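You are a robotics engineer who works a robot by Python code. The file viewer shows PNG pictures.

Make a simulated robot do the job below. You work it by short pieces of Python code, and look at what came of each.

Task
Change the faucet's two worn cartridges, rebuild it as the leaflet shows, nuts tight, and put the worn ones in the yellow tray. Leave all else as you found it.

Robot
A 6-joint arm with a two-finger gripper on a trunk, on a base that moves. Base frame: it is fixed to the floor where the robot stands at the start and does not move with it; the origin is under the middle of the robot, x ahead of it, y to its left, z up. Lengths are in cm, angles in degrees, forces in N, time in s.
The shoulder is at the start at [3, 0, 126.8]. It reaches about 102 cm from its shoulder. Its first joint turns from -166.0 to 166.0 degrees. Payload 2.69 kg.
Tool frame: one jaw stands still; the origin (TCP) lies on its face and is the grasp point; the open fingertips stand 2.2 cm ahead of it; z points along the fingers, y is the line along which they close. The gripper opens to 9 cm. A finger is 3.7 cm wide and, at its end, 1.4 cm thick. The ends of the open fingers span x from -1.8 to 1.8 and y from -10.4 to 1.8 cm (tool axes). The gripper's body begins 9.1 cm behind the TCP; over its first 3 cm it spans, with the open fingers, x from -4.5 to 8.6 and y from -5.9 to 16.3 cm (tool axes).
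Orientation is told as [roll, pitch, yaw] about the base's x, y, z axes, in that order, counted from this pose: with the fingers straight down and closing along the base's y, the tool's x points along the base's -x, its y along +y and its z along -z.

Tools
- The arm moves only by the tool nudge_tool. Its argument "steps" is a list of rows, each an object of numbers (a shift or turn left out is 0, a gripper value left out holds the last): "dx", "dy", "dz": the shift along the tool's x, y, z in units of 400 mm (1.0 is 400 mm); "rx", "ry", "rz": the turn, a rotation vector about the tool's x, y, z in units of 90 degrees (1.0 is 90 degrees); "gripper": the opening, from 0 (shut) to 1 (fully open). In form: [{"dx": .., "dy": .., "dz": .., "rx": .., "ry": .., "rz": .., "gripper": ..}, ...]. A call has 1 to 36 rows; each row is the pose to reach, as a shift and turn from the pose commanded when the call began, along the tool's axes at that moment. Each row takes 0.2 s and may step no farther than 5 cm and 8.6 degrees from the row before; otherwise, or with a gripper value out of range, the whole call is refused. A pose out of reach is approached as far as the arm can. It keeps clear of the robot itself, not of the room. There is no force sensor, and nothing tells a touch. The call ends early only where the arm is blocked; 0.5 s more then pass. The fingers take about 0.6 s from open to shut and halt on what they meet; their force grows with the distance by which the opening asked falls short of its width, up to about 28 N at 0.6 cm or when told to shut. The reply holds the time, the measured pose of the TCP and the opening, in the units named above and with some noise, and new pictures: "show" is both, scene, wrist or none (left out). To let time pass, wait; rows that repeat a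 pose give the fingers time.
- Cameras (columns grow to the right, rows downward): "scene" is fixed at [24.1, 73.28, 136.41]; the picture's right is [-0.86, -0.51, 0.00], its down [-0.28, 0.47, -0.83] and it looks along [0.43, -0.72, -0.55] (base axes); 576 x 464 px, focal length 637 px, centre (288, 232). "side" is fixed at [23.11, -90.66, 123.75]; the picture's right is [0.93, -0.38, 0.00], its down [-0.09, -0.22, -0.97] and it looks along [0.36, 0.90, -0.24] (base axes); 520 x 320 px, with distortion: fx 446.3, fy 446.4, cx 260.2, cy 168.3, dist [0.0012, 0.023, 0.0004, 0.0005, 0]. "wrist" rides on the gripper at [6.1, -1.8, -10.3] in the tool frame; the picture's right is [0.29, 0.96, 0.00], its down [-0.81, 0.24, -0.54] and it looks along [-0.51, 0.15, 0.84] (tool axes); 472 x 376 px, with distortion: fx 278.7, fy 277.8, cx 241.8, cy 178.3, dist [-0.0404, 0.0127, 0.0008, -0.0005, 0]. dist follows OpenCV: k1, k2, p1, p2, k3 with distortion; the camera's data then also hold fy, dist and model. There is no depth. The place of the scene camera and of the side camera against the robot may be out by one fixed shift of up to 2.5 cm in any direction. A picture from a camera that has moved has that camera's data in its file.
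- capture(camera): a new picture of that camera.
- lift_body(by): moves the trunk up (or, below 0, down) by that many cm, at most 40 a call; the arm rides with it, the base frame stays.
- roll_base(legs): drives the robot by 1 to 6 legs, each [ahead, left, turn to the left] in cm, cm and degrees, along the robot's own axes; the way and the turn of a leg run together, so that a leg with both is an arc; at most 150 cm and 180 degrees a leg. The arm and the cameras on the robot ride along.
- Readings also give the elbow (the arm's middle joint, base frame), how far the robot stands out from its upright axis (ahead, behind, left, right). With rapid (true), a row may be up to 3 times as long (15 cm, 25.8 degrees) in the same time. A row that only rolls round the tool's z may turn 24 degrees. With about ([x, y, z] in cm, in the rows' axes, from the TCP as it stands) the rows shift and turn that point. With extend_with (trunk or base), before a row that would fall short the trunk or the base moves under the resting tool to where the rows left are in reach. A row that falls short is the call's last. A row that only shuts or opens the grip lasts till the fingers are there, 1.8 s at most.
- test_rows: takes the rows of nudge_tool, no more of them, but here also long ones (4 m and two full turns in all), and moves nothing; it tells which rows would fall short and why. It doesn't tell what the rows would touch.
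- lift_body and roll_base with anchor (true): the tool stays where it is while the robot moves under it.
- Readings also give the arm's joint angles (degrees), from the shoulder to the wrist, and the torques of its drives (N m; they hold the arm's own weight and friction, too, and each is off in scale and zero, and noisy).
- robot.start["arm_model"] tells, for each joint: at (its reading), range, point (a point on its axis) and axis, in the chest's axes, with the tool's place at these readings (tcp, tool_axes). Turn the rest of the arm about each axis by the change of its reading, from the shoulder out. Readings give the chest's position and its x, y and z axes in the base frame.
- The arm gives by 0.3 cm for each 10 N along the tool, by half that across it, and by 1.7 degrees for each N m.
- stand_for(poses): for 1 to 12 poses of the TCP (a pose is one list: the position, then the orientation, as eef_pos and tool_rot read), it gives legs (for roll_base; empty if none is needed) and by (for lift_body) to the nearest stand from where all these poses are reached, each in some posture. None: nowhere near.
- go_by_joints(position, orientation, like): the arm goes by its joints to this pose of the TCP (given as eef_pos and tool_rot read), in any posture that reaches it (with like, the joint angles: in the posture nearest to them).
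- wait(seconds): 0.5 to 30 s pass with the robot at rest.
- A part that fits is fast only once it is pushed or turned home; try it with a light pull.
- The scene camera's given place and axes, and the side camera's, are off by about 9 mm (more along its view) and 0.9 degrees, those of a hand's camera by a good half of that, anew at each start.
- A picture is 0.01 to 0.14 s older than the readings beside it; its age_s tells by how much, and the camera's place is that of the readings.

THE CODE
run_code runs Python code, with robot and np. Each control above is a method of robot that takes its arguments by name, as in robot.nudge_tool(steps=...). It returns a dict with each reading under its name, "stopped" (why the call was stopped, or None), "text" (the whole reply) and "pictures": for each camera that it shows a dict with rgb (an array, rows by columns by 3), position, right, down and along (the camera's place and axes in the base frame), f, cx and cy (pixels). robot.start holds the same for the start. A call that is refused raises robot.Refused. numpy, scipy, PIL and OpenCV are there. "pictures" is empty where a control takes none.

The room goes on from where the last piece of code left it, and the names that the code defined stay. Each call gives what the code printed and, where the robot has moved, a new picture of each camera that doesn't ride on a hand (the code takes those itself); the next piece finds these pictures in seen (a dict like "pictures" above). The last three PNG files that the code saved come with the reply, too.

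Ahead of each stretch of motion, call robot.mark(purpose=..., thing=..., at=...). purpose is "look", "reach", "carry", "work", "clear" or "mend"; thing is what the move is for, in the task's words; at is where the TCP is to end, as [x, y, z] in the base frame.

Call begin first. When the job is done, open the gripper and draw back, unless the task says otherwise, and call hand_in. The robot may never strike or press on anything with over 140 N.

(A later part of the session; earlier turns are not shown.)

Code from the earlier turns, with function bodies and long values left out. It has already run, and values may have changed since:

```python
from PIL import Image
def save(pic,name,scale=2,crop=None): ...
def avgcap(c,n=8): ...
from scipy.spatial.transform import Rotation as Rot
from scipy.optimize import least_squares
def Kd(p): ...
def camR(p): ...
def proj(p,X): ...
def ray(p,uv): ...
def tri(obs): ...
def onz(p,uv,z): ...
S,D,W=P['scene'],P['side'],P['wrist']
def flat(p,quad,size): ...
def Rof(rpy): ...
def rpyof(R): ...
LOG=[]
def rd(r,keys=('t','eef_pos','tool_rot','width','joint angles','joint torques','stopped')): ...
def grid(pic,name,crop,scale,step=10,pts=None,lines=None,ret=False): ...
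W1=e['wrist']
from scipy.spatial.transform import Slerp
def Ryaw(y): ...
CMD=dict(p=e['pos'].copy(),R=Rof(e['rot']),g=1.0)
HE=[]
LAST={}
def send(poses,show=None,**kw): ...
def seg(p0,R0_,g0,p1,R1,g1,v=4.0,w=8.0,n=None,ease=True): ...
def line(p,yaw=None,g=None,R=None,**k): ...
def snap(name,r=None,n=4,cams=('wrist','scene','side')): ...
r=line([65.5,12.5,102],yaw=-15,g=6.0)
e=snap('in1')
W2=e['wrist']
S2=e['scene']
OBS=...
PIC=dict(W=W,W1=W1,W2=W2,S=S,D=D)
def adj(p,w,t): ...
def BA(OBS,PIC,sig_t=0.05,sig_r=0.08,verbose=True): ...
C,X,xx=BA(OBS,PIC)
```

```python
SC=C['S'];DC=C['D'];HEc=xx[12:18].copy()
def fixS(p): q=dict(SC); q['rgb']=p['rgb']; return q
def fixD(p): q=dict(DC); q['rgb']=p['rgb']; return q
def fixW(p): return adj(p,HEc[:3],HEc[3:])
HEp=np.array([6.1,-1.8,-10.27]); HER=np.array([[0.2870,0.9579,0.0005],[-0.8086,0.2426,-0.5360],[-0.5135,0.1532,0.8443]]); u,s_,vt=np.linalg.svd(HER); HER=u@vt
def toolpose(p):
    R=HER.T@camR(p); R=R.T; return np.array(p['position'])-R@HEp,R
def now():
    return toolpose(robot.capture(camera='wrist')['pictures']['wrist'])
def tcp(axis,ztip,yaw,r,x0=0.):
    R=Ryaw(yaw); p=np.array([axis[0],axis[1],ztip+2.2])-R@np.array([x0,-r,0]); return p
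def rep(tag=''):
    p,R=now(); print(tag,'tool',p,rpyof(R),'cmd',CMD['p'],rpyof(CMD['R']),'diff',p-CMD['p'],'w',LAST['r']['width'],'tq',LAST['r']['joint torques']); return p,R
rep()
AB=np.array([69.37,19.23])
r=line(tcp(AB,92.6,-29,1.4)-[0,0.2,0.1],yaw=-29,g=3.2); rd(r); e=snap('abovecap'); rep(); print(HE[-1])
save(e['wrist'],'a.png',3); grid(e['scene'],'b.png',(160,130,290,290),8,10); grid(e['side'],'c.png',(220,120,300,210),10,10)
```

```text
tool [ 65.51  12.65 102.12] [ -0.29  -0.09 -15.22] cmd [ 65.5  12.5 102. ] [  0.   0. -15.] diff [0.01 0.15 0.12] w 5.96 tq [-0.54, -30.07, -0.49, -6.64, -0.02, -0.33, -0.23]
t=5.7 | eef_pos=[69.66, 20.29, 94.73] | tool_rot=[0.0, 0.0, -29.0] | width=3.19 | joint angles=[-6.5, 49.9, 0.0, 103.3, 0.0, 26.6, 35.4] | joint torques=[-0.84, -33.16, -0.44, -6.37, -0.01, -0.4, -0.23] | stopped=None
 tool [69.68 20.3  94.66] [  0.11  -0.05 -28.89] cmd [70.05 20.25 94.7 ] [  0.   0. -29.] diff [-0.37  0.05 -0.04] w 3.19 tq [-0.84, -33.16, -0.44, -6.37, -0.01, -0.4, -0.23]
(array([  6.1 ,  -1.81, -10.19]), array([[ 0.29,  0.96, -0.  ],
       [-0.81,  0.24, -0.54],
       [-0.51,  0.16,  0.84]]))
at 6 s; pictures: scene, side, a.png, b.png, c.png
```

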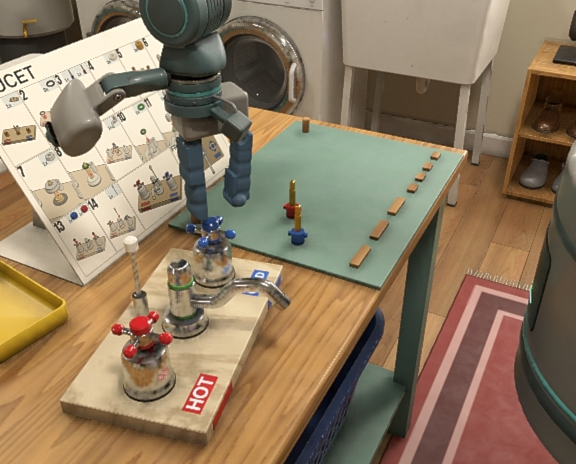

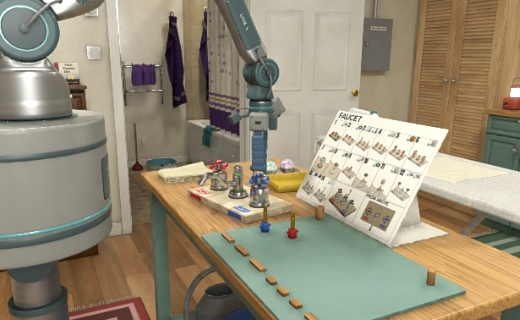

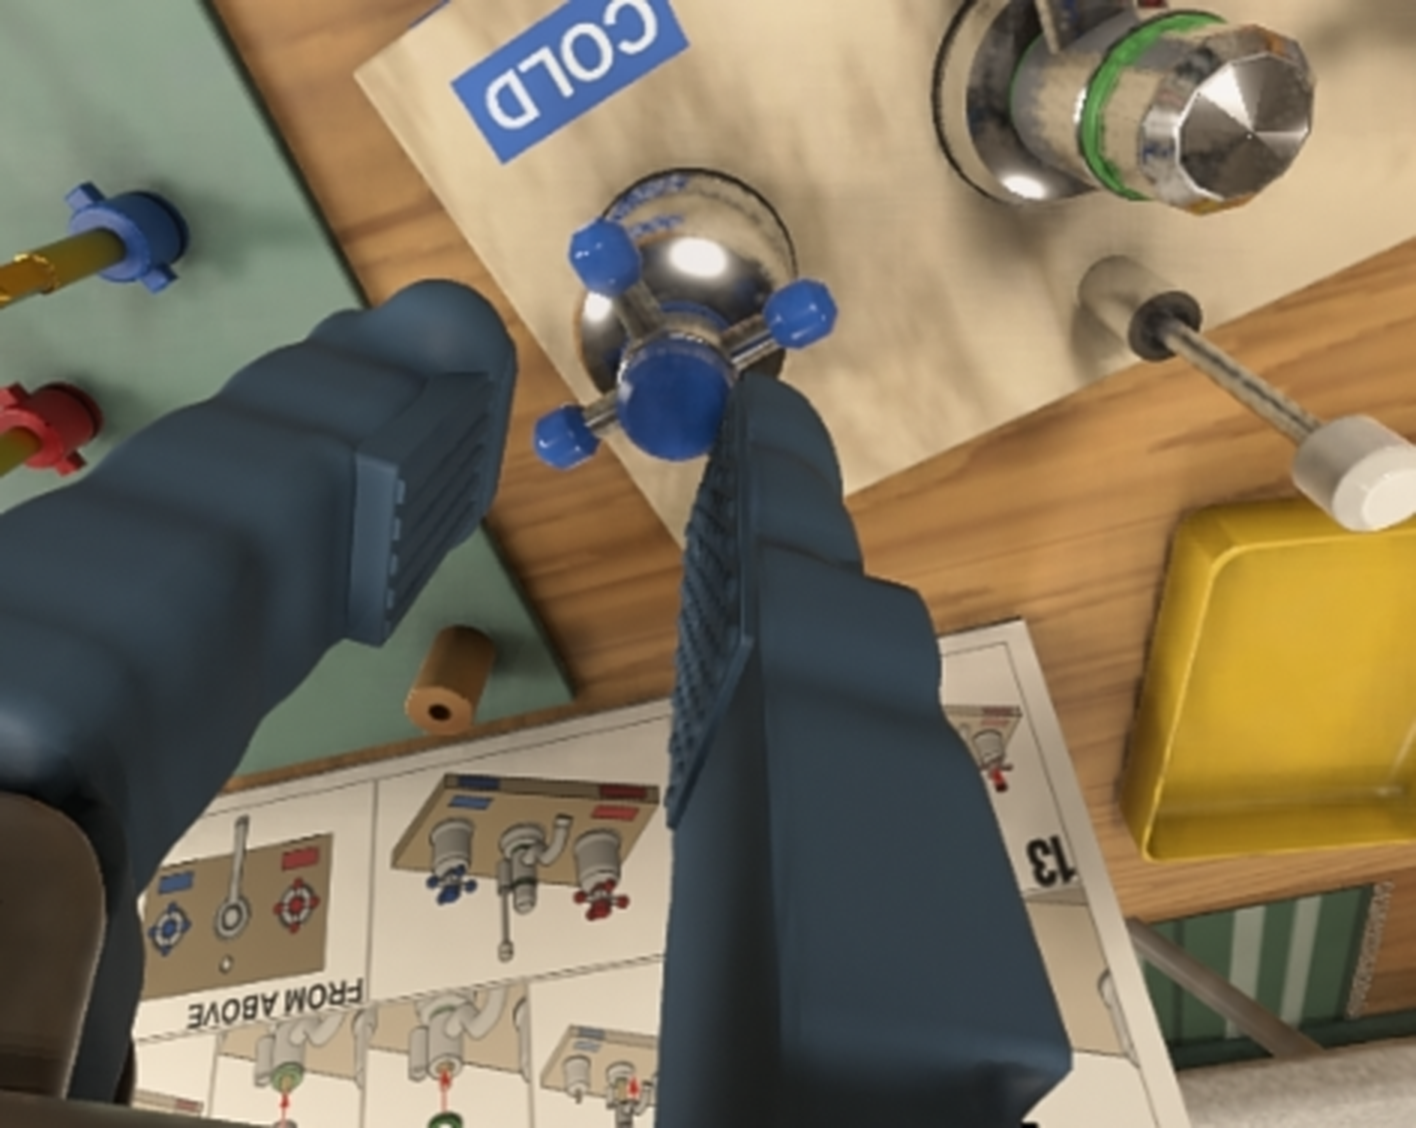

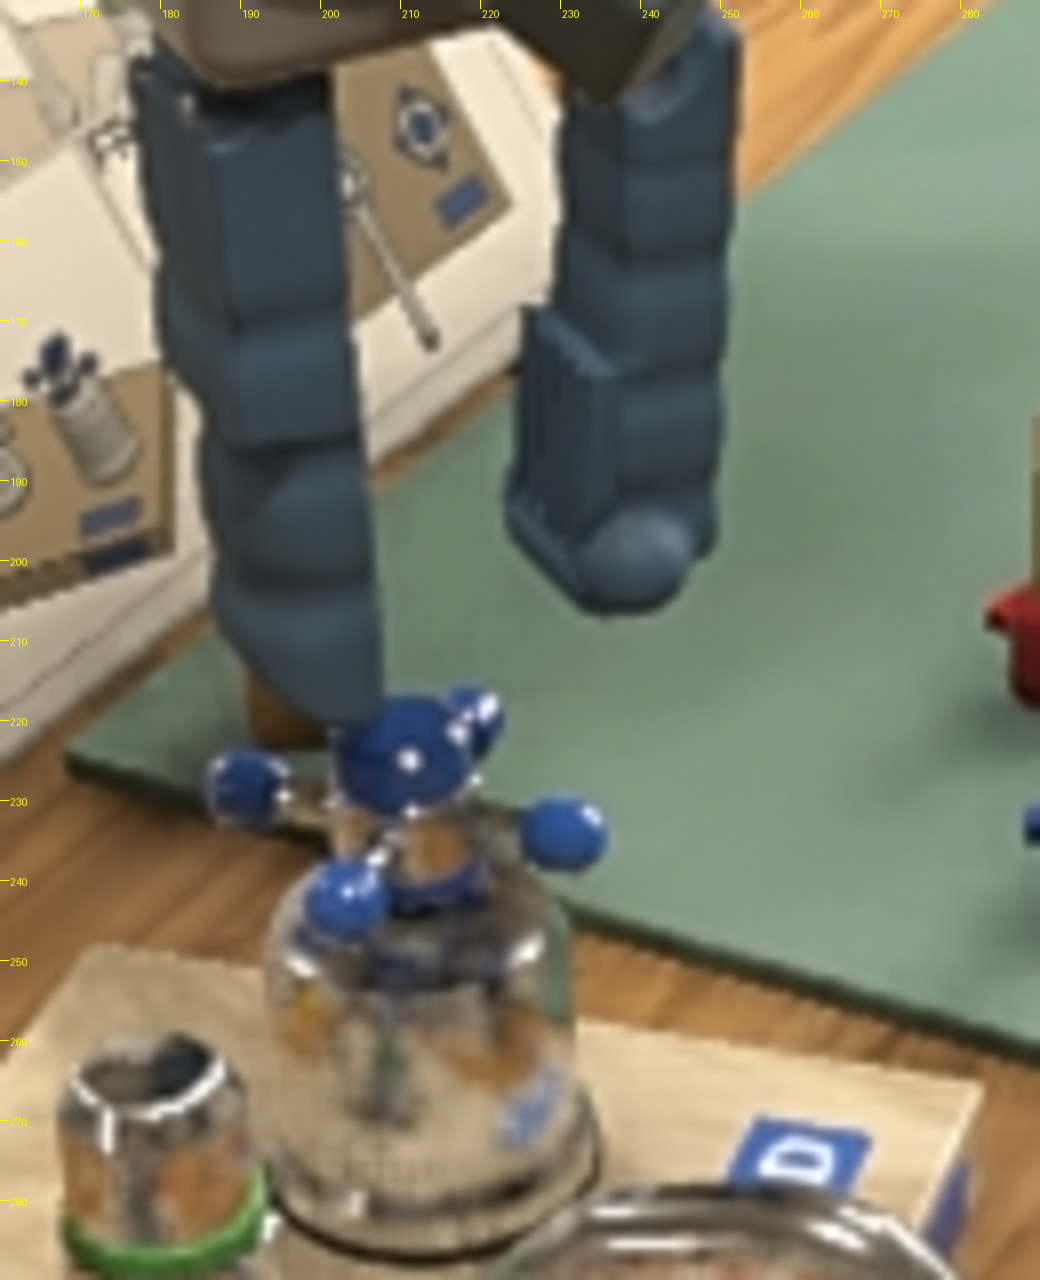

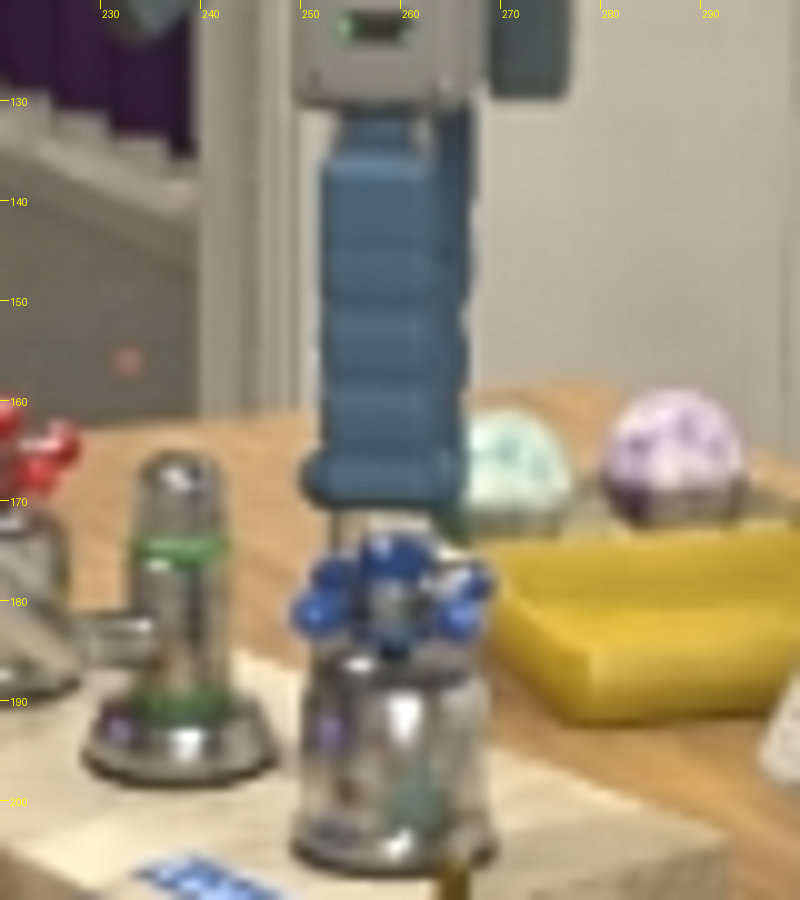

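```python
E=e; pT,RT=toolpose(E['wrist']); W3=fixW(E['wrist']); S3=fixS(E['scene']); D3=fixD(E['side'])
T=lambda X:RT.T@(X-pT)
for nm,a,b in [('capsule+',(148,113),(238.7,199.8)),('padtop+',(131.7,154.3),(234.6,176.9)),('padtop-',(127.7,215),(225.4,168.5)),('padbot+',(164,124.3),(233.7,197)),('fixtip+',(248,124.5),(207.5,219.8)),('fixstep',(287.5,191),(189.7,185.7))]:
    X_,res=tri([(W3,a),(S3,b)]); print(nm,T(X_),res)
OBS['W3']=dict(Dd=(167.3,54.7),A=(150,27.7),C=(230,14.3),FR=(117.7,24.7),bf=(202,85.3),bm=(188.7,145.3),bp=(267,104.7),cap=(225.3,135),post1=(146.3,237),LL=(341,206.3),knob=(463.5,163.5),sp=(415.5,44.5))
PIC['W3']=E['wrist']
print({k:proj(W3,X[k])[0]-OBS['W3'][k] for k in OBS['W3']})
def circ(c,r,z,n=48): a=np.linspace(0,2*np.pi,n+1); return np.c_[c[0]+r*np.cos(a),c[1]+r*np.sin(a),np.full(n+1,z)]
def tl(pts): return np.array(pts)@RT.T+pT
Ls=[circ(AB,1.05,90.6),circ(AB,1.05,89.9),circ(AB,2.72,82.1),tl([[1.85,0,-2],[1.85,0,2.2],[-1.85,0,2.2],[-1.85,0,-2]]),tl([[1.4,-3.2,0],[1.4,-3.2,2.2],[-1.4,-3.2,2.2],[-1.4,-3.2,0]])]
grid(W3,'a.png',(100,40,300,230),6,10,lines=[proj(W3,L) for L in Ls]); grid(S3,'b.png',(170,160,270,300),9,10,lines=[proj(S3,L) for L in Ls]);grid(D3,'c.png',(235,145,285,210),16,10,lines=[proj(D3,L) for L in Ls])
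```

```text
capsule+ [ 1.5  -4.49  0.73] [0.02, 0.02]
padtop+ [ 1.45 -4.07 -2.64] [0.0, 0.0]
padtop- [-1.1  -4.02 -2.64] [0.01, 0.01]
padbot+ [ 1.5  -3.74  0.1 ] [0.05, 0.05]
fixtip+ [ 1.54 -0.12  2.34] [0.06, 0.06]
fixstep [ 1.15  1.45 -2.56] [0.33, 0.33]
{'Dd': array([-1.79,  2.69]), 'A': array([-2.11,  3.03]), 'C': array([-2.53,  3.39]), 'FR': array([-2.32,  2.23]), 'bf': array([-3.01,  4.47]), 'bm': array([-3.29,  3.32]), 'bp': array([-3.07,  3.36]), 'cap': array([-2.94,  3.93]), 'post1': array([-2.16,  1.56]), 'LL': array([-2.43,  1.94]), 'knob': array([-8.1 ,  3.96]), 'sp': array([-5.97,  4.88])}
at 6 s; pictures: a.png, b.png, c.png
```

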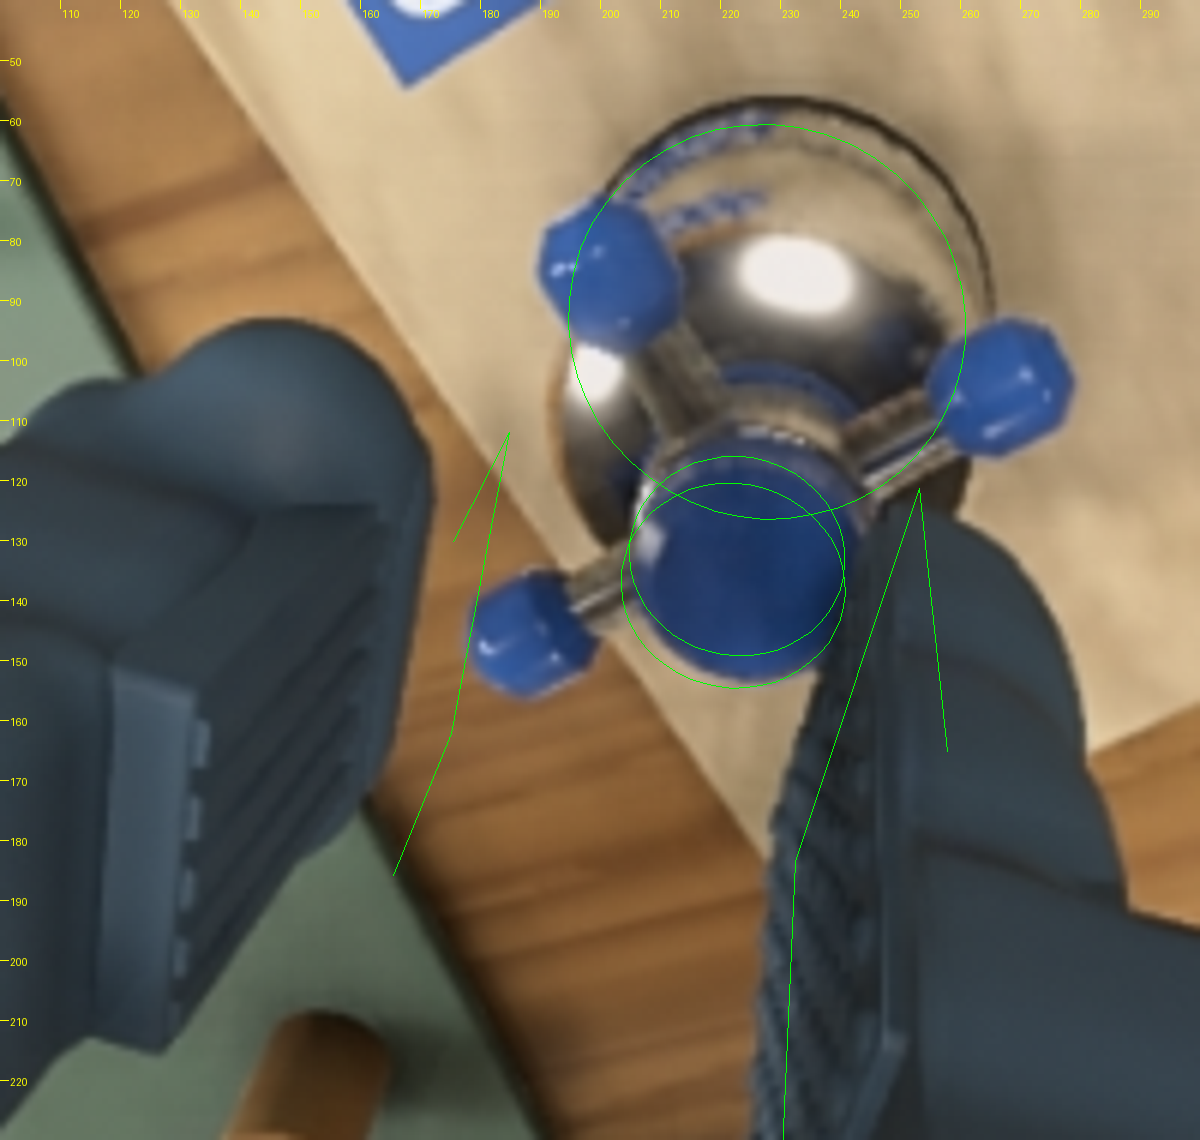

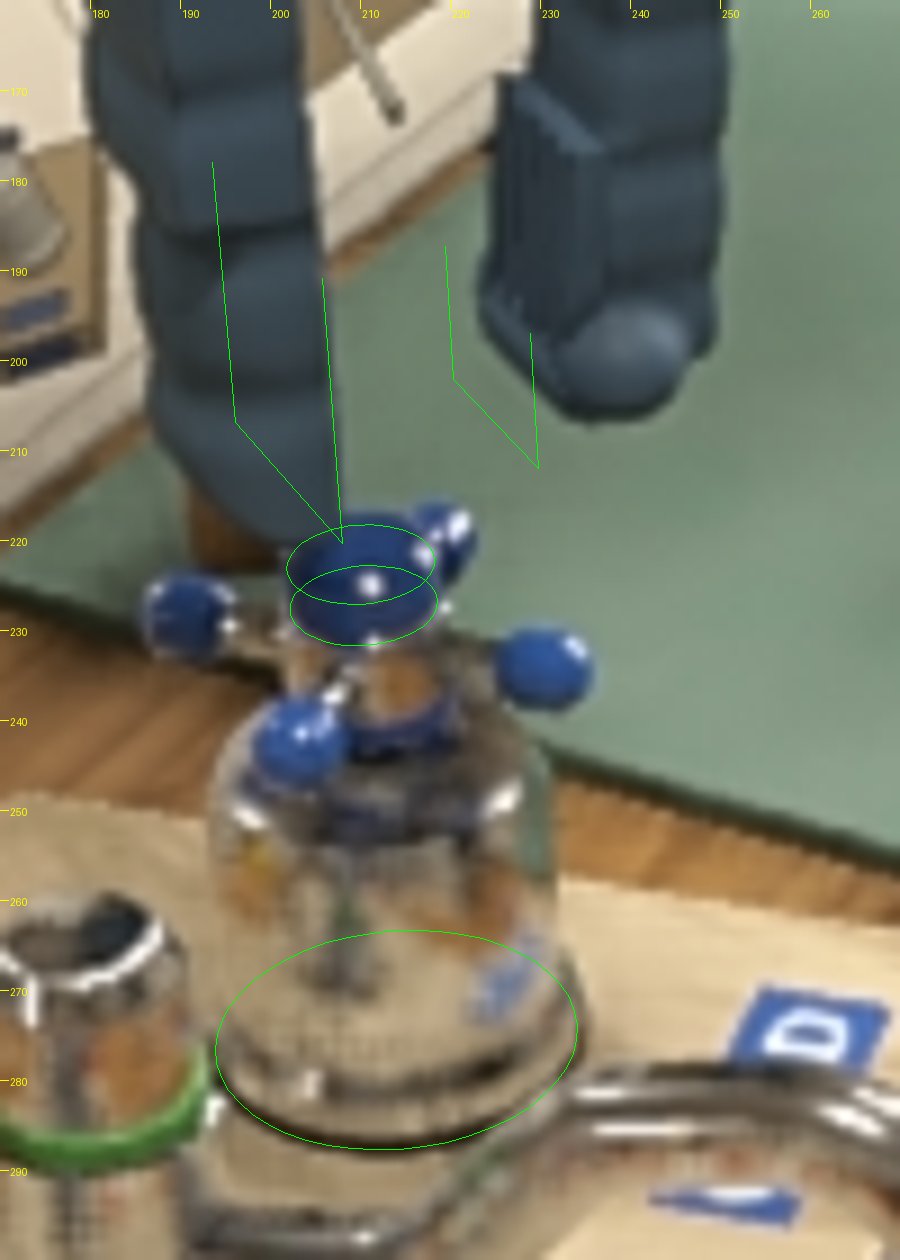

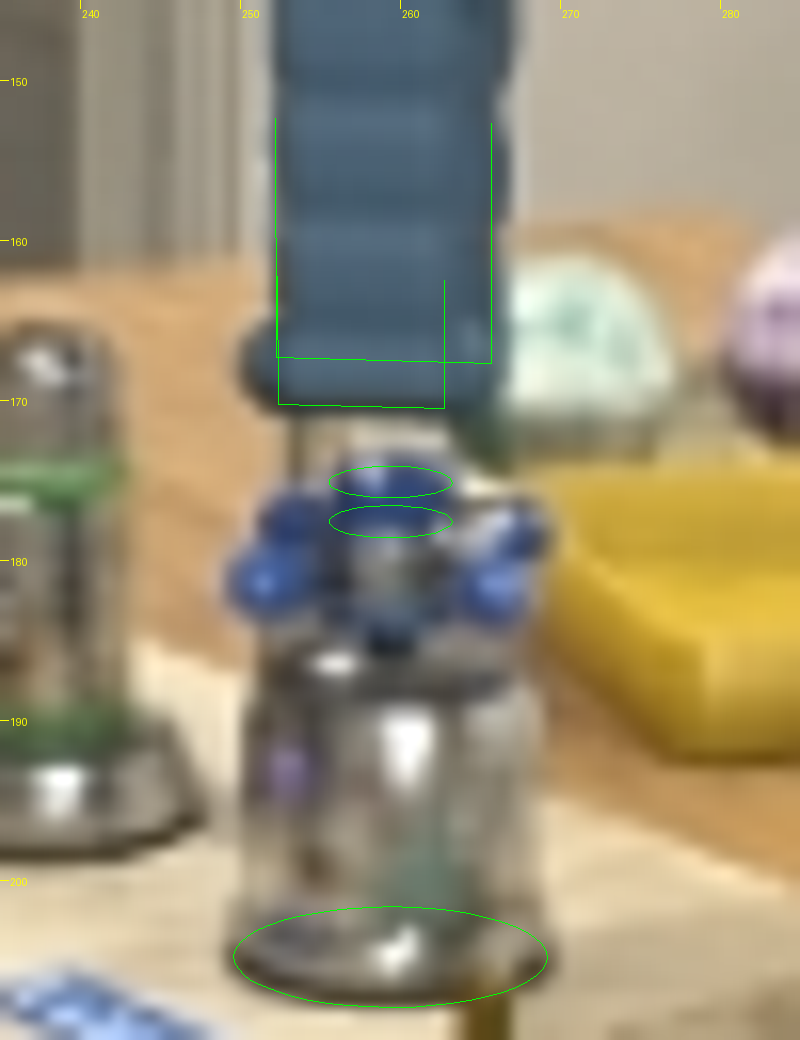

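```python
C,X,xx=BA(OBS,PIC,sig_t=0.15,sig_r=0.2)
for k,E_ in (('W1',LOG[1]),('W2',LOG[2]),('W3',LOG[3])):
    q=C[k]; R=(adj(q,-xx[12:15],np.zeros(3))); q0=adj(R,np.zeros(3),-xx[15:18]); p,R=toolpose(q0)
    print(k,'fit',p,rpyof(R),'camreading',toolpose(E_['wrist'])[0],rpyof(toolpose(E_['wrist'])[1]),'eef',E_['pos'],E_['rot'],'cmd',E_.get('cmd',[0])[0])
print(now()[0], robot.capture(camera='wrist')['pictures']['wrist']['age_s'])
print(LAST['r']['text'])
```

```text
S [ 0.22  0.31  0.4  -0.91  0.86  0.91] D [ 0.07  0.01 -0.03  1.85  1.56  1.65] HE [ 0.07 -0.1  -0.17  0.08 -0.02 -0.14]
W [-0.06  0.21  0.01  0.02  0.01 -0.03]
W1 [ 0.03 -0.04 -0.14 -0.03  0.01 -0.02]
W2 [ 0.03 -0.35  0.15  0.04 -0.07 -0.03]
W3 [ 0.01  0.04 -0.06 -0.01  0.04  0.07]
A [63.47 14.91 81.94] {'W': 0.2, 'W1': 0.1, 'W2': 0.2, 'S': 0.4, 'W3': 0.0}
B [61.88 20.25 81.99] {'W': 0.5, 'W1': 0.2, 'W2': 0.3, 'S': 0.4}
BR [78.82 17.38 81.74] {'W': 0.2, 'W1': 0.3, 'S': 0.1, 'D': 0.9}
C [63.93 20.87 82.04] {'W': 0.1, 'W1': 0.4, 'W2': 0.4, 'S': 0.2, 'W3': 0.0}
Dd [65.53 15.53 81.97] {'W': 0.5, 'W1': 0.2, 'W2': 0.2, 'S': 0.4, 'W3': 0.2}
FR [62.72 12.61 81.78] {'W': 0.2, 'W1': 0.3, 'W2': 0.2, 'S': 0.1, 'D': 1.4, 'W3': 0.4}
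LL [85.25 28.71 80.03] {'W1': 0.2, 'W2': 0.2, 'S': 0.4, 'D': 0.8, 'W3': 0.3}
LR [ 88.43 -13.25  79.82] {'W1': 0.5, 'W2': 0.4, 'S': 0.2, 'D': 0.3}
bb [72.12 20.31 89.17] {'W': 0.2, 'W1': 0.2, 'W2': 0.1, 'S': 0.2}
bf [66.84 18.79 89.17] {'W': 0.2, 'W1': 0.2, 'W2': 0.1, 'S': 0.2, 'W3': 0.4}
bm [70.19 16.91 89.2 ] {'W': 0.2, 'W1': 0.4, 'W2': 0.2, 'S': 0.5, 'W3': 0.2}
bp [68.66 22.15 89.27] {'W': 0.1, 'W1': 0.1, 'W2': 0.1, 'S': 0.2, 'W3': 0.2}
cap [69.46 19.54 90.54] {'W': 0.4, 'W1': 0.3, 'W2': 0.4, 'S': 1.5, 'D': 1.0, 'W3': 0.2}
knob [72.11 30.88 93.5 ] {'W1': 1.7, 'W2': 0.5, 'S': 0.3, 'D': 0.6, 'W3': 0.4}
mat [49.76  8.04 80.25] {'W': 0.5, 'W1': 0.2, 'S': 0.1, 'D': 0.4}
nb [64.97  4.65 86.79] {'W': 0.2, 'W1': 0.2, 'W2': 0.2, 'S': 0.7, 'D': 0.3}
nr [69.54 -1.36 86.74] {'S': 0.1, 'D': 0.2}
post1 [81.76  7.51 83.69] {'W2': 0.3, 'S': 0.1, 'D': 0.2, 'W3': 0.1}
post2 [ 84.01 -30.86  82.89] {'W': 0.7, 'W1': 0.1, 'S': 0.1, 'D': 0.1}
rcap [63.7  39.06 90.79] {'S': 0.0, 'D': 0.1}
s1 [55.05  3.55 80.89] {'W': 0.1, 'W1': 0.1, 'S': 0.1, 'D': 0.3}
s2 [55.6  -4.39 80.86] {'W': 0.3, 'W1': 0.2, 'S': 0.1, 'D': 0.0}
s3 [ 56.22 -12.4   80.83] {'W1': 0.1, 'S': 0.2, 'D': 0.2}
s4 [ 56.21 -19.39  80.85] {'W': 0.2, 'W1': 0.2, 'S': 0.1, 'D': 0.0}
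s5 [ 56.55 -23.89  80.82] {'W': 0.0, 'S': 0.0, 'D': 0.0}
s6 [ 56.89 -28.39  80.8 ] {'W': 0.1, 'S': 0.1, 'D': 0.1}
s7 [ 57.25 -33.33  80.78] {'W': 0.1, 'S': 0.2}
sp [66.65 29.25 91.17] {'W1': 0.4, 'W2': 0.2, 'S': 0.8, 'D': 0.3, 'W3': 0.2}
W1 fit [ 57.64  -4.41 108.68] [ 0.15  0.11 -0.17] camreading [ 57.63  -4.38 108.65] [ 0.03  0.11 -0.07] eef [ 57.68  -4.4  108.67] [ 0.1  0.1 -0.1] cmd 0
W2 fit [ 65.44  12.76 102.11] [ -0.08  -0.07 -14.9 ] camreading [ 65.51  12.65 102.12] [ -0.29  -0.09 -15.22] eef [ 65.5   12.85 102.21] [ -0.3   0.  -15.2] cmd [ 65.5  12.5 102. ]
W3 fit [69.74 20.27 94.63] [  0.11  -0.05 -28.97] camreading [69.68 20.3  94.66] [  0.11  -0.05 -28.89] eef [69.66 20.29 94.73] [  0.   0. -29.] cmd [70.05 20.25 94.7 ]
[69.68 20.3  94.66] 0.103
t: 5.7
eef_pos: [69.66, 20.29, 94.73]
tool_rot: [0.0, 0.0, -29.0]
width: 3.19
joint angles: [-6.5, 49.9, 0.0, 103.3, 0.0, 26.6, 35.4]
joint torques: [-0.84, -33.16, -0.44, -6.37, -0.01, -0.4, -0.23]
elbow: [48.98, 18.06, 149.87]
joints allow a turn about the tool's z of: [130.0, -200.0]
trunk travel left (down, up): [-33.7, 20.3]
robot x, y, heading: [12.5, 14.01, -0.4]
stands out: [70.5, 27.0, 27.0, 27.0]
chest position: [13.14, 14.33, 127.34]
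chest axes: [[1.0, -0.002, -0.0035], [0.002, 1.0, -0.0004], [0.0035, 0.0003, 1.0]]
at 6 s; pictures: none, as the robot has not moved
```

```python
SC=C['S'];DC=C['D'];HEc=xx[12:18].copy()
def toolcam(HEc):
    q=dict(W); q['position']=HEp.copy(); q['right'],q['down'],q['along']=HER; return adj(q,HEc[:3],HEc[3:])
TC=toolcam(HEc)
def onx(p,uv,x):
    o,v=ray(p,uv); return o+v*(x-o[0])/v[0]
def ony(p,uv,y):
    o,v=ray(p,uv); return o+v*(y-o[1])/v[1]
ims=[grid(LOG[i]['wrist'],None,(0,60,190,240),3.6,10,ret=True) for i in (1,2,3)]
def cat(ims,name,cols=None):
    cols=cols or len(ims); rows=(len(ims)+cols-1)//cols; w=max(i.width for i in ims); h=max(i.height for i in ims)
    o=Image.new('RGB',(w*cols,h*rows))
    for k,i in enumerate(ims): o.paste(i,((k%cols)*w,(k//cols)*h))
    o.save(name)
cat(ims,'a.png',2)
grid(LOG[1]['scene'],'b.png',(350,0,440,80),10,10)
grid(LOG[3]['wrist'],'c.png',(210,110,300,290),7,10)
```

```text
at 6 s; pictures: a.png, b.png, c.png
```

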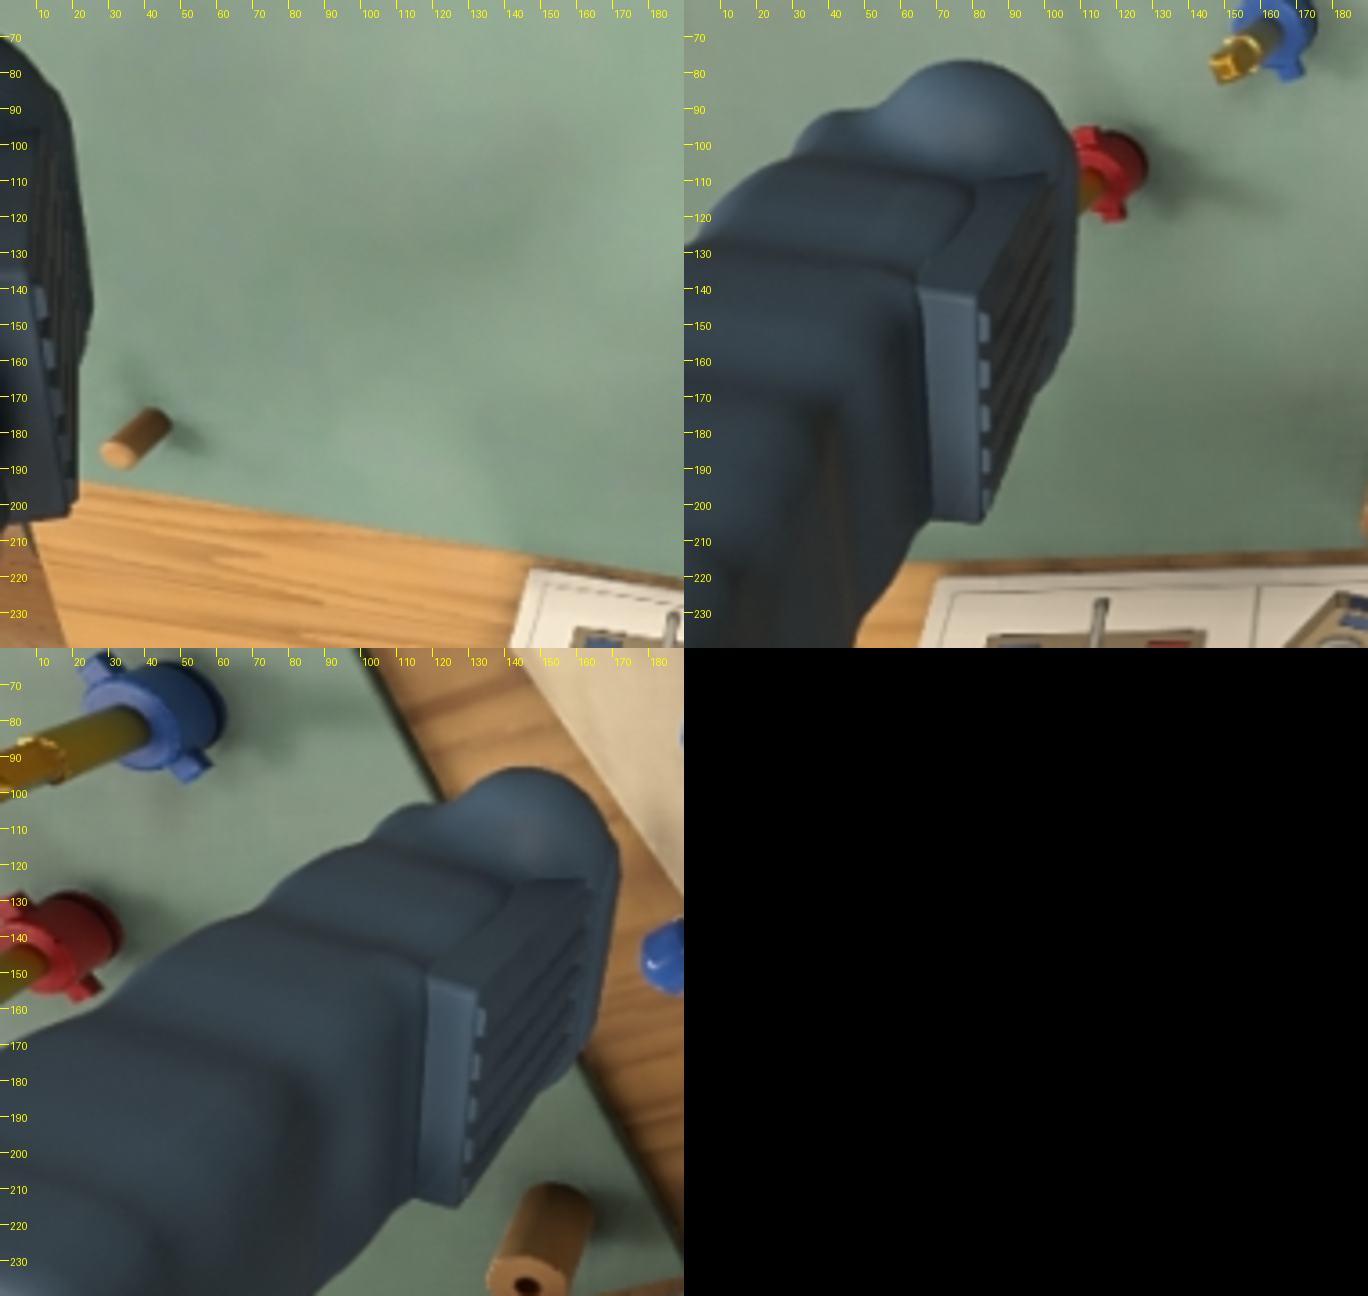

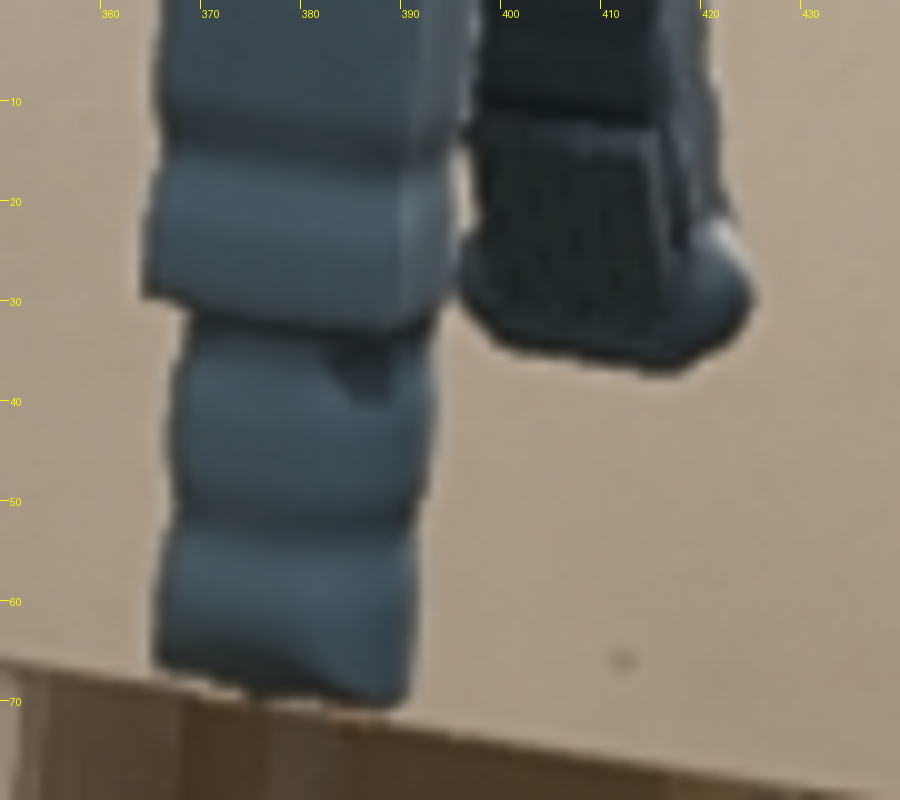

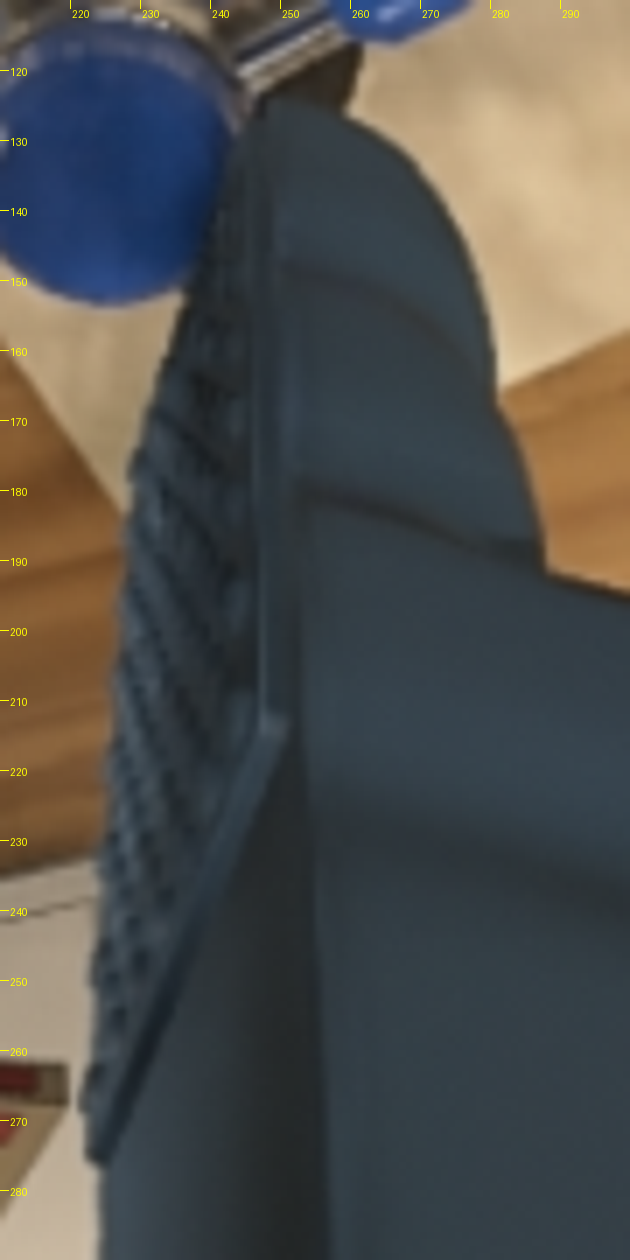

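```python
VIEW={'W':LOG[0],'W1':LOG[1],'W2':LOG[2],'W3':LOG[3]}
GW={'W1':dict(tp=(8,135.5),tm=(19.5,203)),'W2':dict(tp=(81,141.8),tm=(82,205)),'W3':dict(tp=(131.7,155.3),tm=(127.3,215.3))}
GS={'W1':dict(tp=(414.5,15.2),tm=(397.3,13.3),ft=(390.5,70)),'W2':dict(tp=(303,99.5),tm=(288,95),ft=(270.5,150.7)),'W3':dict(tp=(234.6,176.9),tm=(225.4,168.5),ft=(207.5,219.8))}
FP=[(244.3,127),(228.2,177.5),(247,212),(222.5,275)]
def worldcam(TC,p,R):
    q=dict(TC); q['position']=p+R@TC['position']; q['right'],q['down'],q['along']=camR(TC)@R.T; return q
def prior(E):
    p,R=toolpose(E['wrist']); return 0.6*p+0.4*np.array(E['pos']),R
def BA2(verbose=True):
    names=sorted({k for o in OBS.values() for k in o if sum(k in oo for oo in OBS.values())>1}); ws=[k for k in OBS if k not in('S','D')]
    X0=np.array([X[k] if k in X else tri([(PIC[c],OBS[c][k]) for c in OBS if k in OBS[c]])[0] for k in names]); pr={k:prior(VIEW[k]) for k in ws}; gs=list(GW)
    n0=18+6*len(ws); n1=n0+4+2*len(gs)
    def un(x):
        tc=toolcam(x[12:18]); C={'S':adj(PIC['S'],x[0:3],x[3:6]),'D':adj(PIC['D'],x[6:9],x[9:12])}; TP={}
        for i,k in enumerate(ws):
            TP[k]=(pr[k][0]+x[21+6*i:24+6*i],Rot.from_rotvec(x[18+6*i:21+6*i],degrees=True).as_matrix()@pr[k][1]); C[k]=worldcam(tc,*TP[k])
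        return tc,C,TP
    def f(x):
        tc,C,TP=un(x); Xx=x[n1:].reshape(-1,3); out=[]; a,zt,zb,b=x[n0:n0+4]
        for c in OBS:
            ks=[k for k in OBS[c] if k in names]; out.append(((proj(C[c],Xx[[names.index(k) for k in ks]])-np.array([OBS[c][k] for k in ks]))/0.35).ravel())
        out+= [x[0:3]/0.7,x[3:6]/1.8,x[6:9]/0.7,x[9:12]/1.8,x[12:15]/0.4,x[15:18]/0.35,[(zb-2.15)/0.1]]
        for i in range(len(ws)): out+=[x[18+6*i:21+6*i]/0.17,x[21+6*i:24+6*i]/0.08]
        out.append(((proj(tc,[[a,0,zb],[-a,0,zb],[a,0,zt],[-a,0,zt]])-FP)/0.8).ravel())
        for i,k in enumerate(gs):
            y,z=x[n0+4+2*i:n0+6+2*i]; pts=np.array([[b,y,z],[-b,y,z],[a+.1,0.1,zb+.05]])
            out.append(((proj(tc,pts[:2])-[GW[k]['tp'],GW[k]['tm']])/0.6).ravel())
            out.append(((proj(C['S'],pts@TP[k][1].T+TP[k][0])-[GS[k]['tp'],GS[k]['tm'],GS[k]['ft']])/0.7).ravel())
        return np.concatenate(out)
    x0=np.r_[np.zeros(n0),1.35,-2,2.15,1.28,np.ravel([[-8,-3.5],[-6,-3],[-4,-2.6]]),X0.ravel()]
    s=least_squares(f,x0,loss='soft_l1'); x=s.x; tc,C,TP=un(x); Xn=dict(zip(names,x[n1:].reshape(-1,3)))
    if verbose:
        sd=np.sqrt(np.diag(np.linalg.inv(s.jac.T@s.jac)))
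        print('cost',s.cost,len(s.fun),'S',x[:6],'D',x[6:12],'\nHE',x[12:18],sd[12:18],tc['position'],'\ngrip',x[n0:n1])
        for i,k in enumerate(ws): print(k,x[18+6*i:24+6*i],TP[k][0],rpyof(TP[k][1]))
        a,zt,zb,b=x[n0:n0+4]; print(proj(tc,[[a,0,zb],[-a,0,zb],[a,0,zt],[-a,0,zt]])-FP)
    return tc,C,TP,Xn,x
TC,C,TP,X,xx=BA2(); SC=C['S'];DC=C['D']
for k in ('A','bb','bf','bm','bp','cap','knob','mat','nb','nr','rcap','s1','s4','sp'): print(k,X[k])
```

```text
cost 61.285754225061396 315 S [ 0.28  0.23  0.43 -0.93  0.56  0.33] D [ 0.05  0.   -0.11  1.58  1.19  1.46] 
HE [ 0.02 -0.15 -0.27  0.23  0.02 -0.62] [0.21 0.16 0.2  0.03 0.08 0.13] [  6.46  -1.67 -10.8 ] 
grip [ 1.49 -4.41  2.17  1.34 -7.42 -3.19 -5.57 -2.6  -3.9  -2.64]
W [-0.22  0.02 -0.06  0.01  0.   -0.01] [ 44.75 -18.51 108.95] [-0.07 -0.09  0.01]
W1 [ 0.13 -0.05 -0.07  0.    0.    0.04] [ 57.66  -4.39 108.7 ] [ 0.17  0.06 -0.14]
W2 [ 0.18 -0.02  0.35 -0.07  0.03  0.01] [ 65.44  12.76 102.16] [ -0.11  -0.07 -14.87]
W3 [-0.06  0.03 -0.05  0.04 -0.04 -0.03] [69.71 20.26 94.66] [  0.05  -0.05 -28.94]
[[ 0.22  0.24]
 [ 0.56 -1.27]
 [ 0.29 -0.19]
 [-0.32  0.14]]
A [63.24 15.1  82.34]
bb [71.92 20.5  89.57]
bf [66.62 18.97 89.57]
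bm [69.99 17.09 89.6 ]
bp [68.45 22.35 89.67]
cap [69.25 19.72 90.94]
knob [71.91 31.09 93.93]
mat [49.5   8.22 80.66]
nb [64.74  4.8  87.2 ]
nr [69.32 -1.21 87.13]
rcap [63.5  39.29 91.22]
s1 [54.79  3.71 81.29]
s4 [ 55.95 -19.26  81.23]
sp [66.44 29.47 91.59]
at 6 s; pictures: none, as the robot has not moved
```

```python
def fixS(p): q=dict(SC); q['rgb']=p['rgb']; return q
def fixD(p): q=dict(DC); q['rgb']=p['rgb']; return q
def wc(E,pose=None):
    p,R=pose or prior(E); q=worldcam(TC,p,R); q['rgb']=E['wrist']['rgb']; return q
AB=np.mean([X[k] for k in('bb','bf','bm','bp')],0); print(AB); ZB=AB[2]; AB=AB[:2]
S0=fixS(LOG[0]['scene']);D0=fixD(LOG[0]['side'])
rb=[onz(S0,uv,ZB+0.0) for uv in [(165.8,338.6),(117.4,329.4),(129.8,351.4),(153.6,316.2)]]; AR=np.mean(rb,0)[:2]; print(rb,AR,np.linalg.norm(AR-AB))
def prof(A): return [circ(A,r,z) for r,z in[(1.05,91.05),(1.05,90.3),(1.25,88.3),(2.0,87.6),(2.45,87.0),(2.75,82.4)]]
ims=[grid(S0,None,(180,205,245,295),10,10,lines=[proj(S0,L) for L in prof(AB)],ret=True),grid(S0,None,(108,305,183,410),9,10,lines=[proj(S0,L) for L in prof(AR)],ret=True)]
cat(ims,'a.png')
ims=[grid(S0,None,(180,205,245,295),10,10,ret=True),grid(S0,None,(108,305,183,410),9,10,ret=True)]
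cat(ims,'b.png')
w1=wc(LOG[1],TP['W1']);w0=wc(LOG[0],TP['W'])
cat([grid(w1,None,(335,160,415,240),8,10,lines=[proj(w1,L) for L in prof(AB)],ret=True),grid(D0,None,(240,165,280,215),14,10,lines=[proj(D0,L) for L in prof(AB)],ret=True)],'c.png')
```

```text
[69.25 19.73 89.61]
[array([61.03, 38.38, 89.61]), array([66.31, 39.98, 89.61]), array([62.92, 41.74, 89.61]), array([64.45, 36.37, 89.61])] [63.68 39.12] 20.172730942168474
at 6 s; pictures: a.png, b.png, c.png
```

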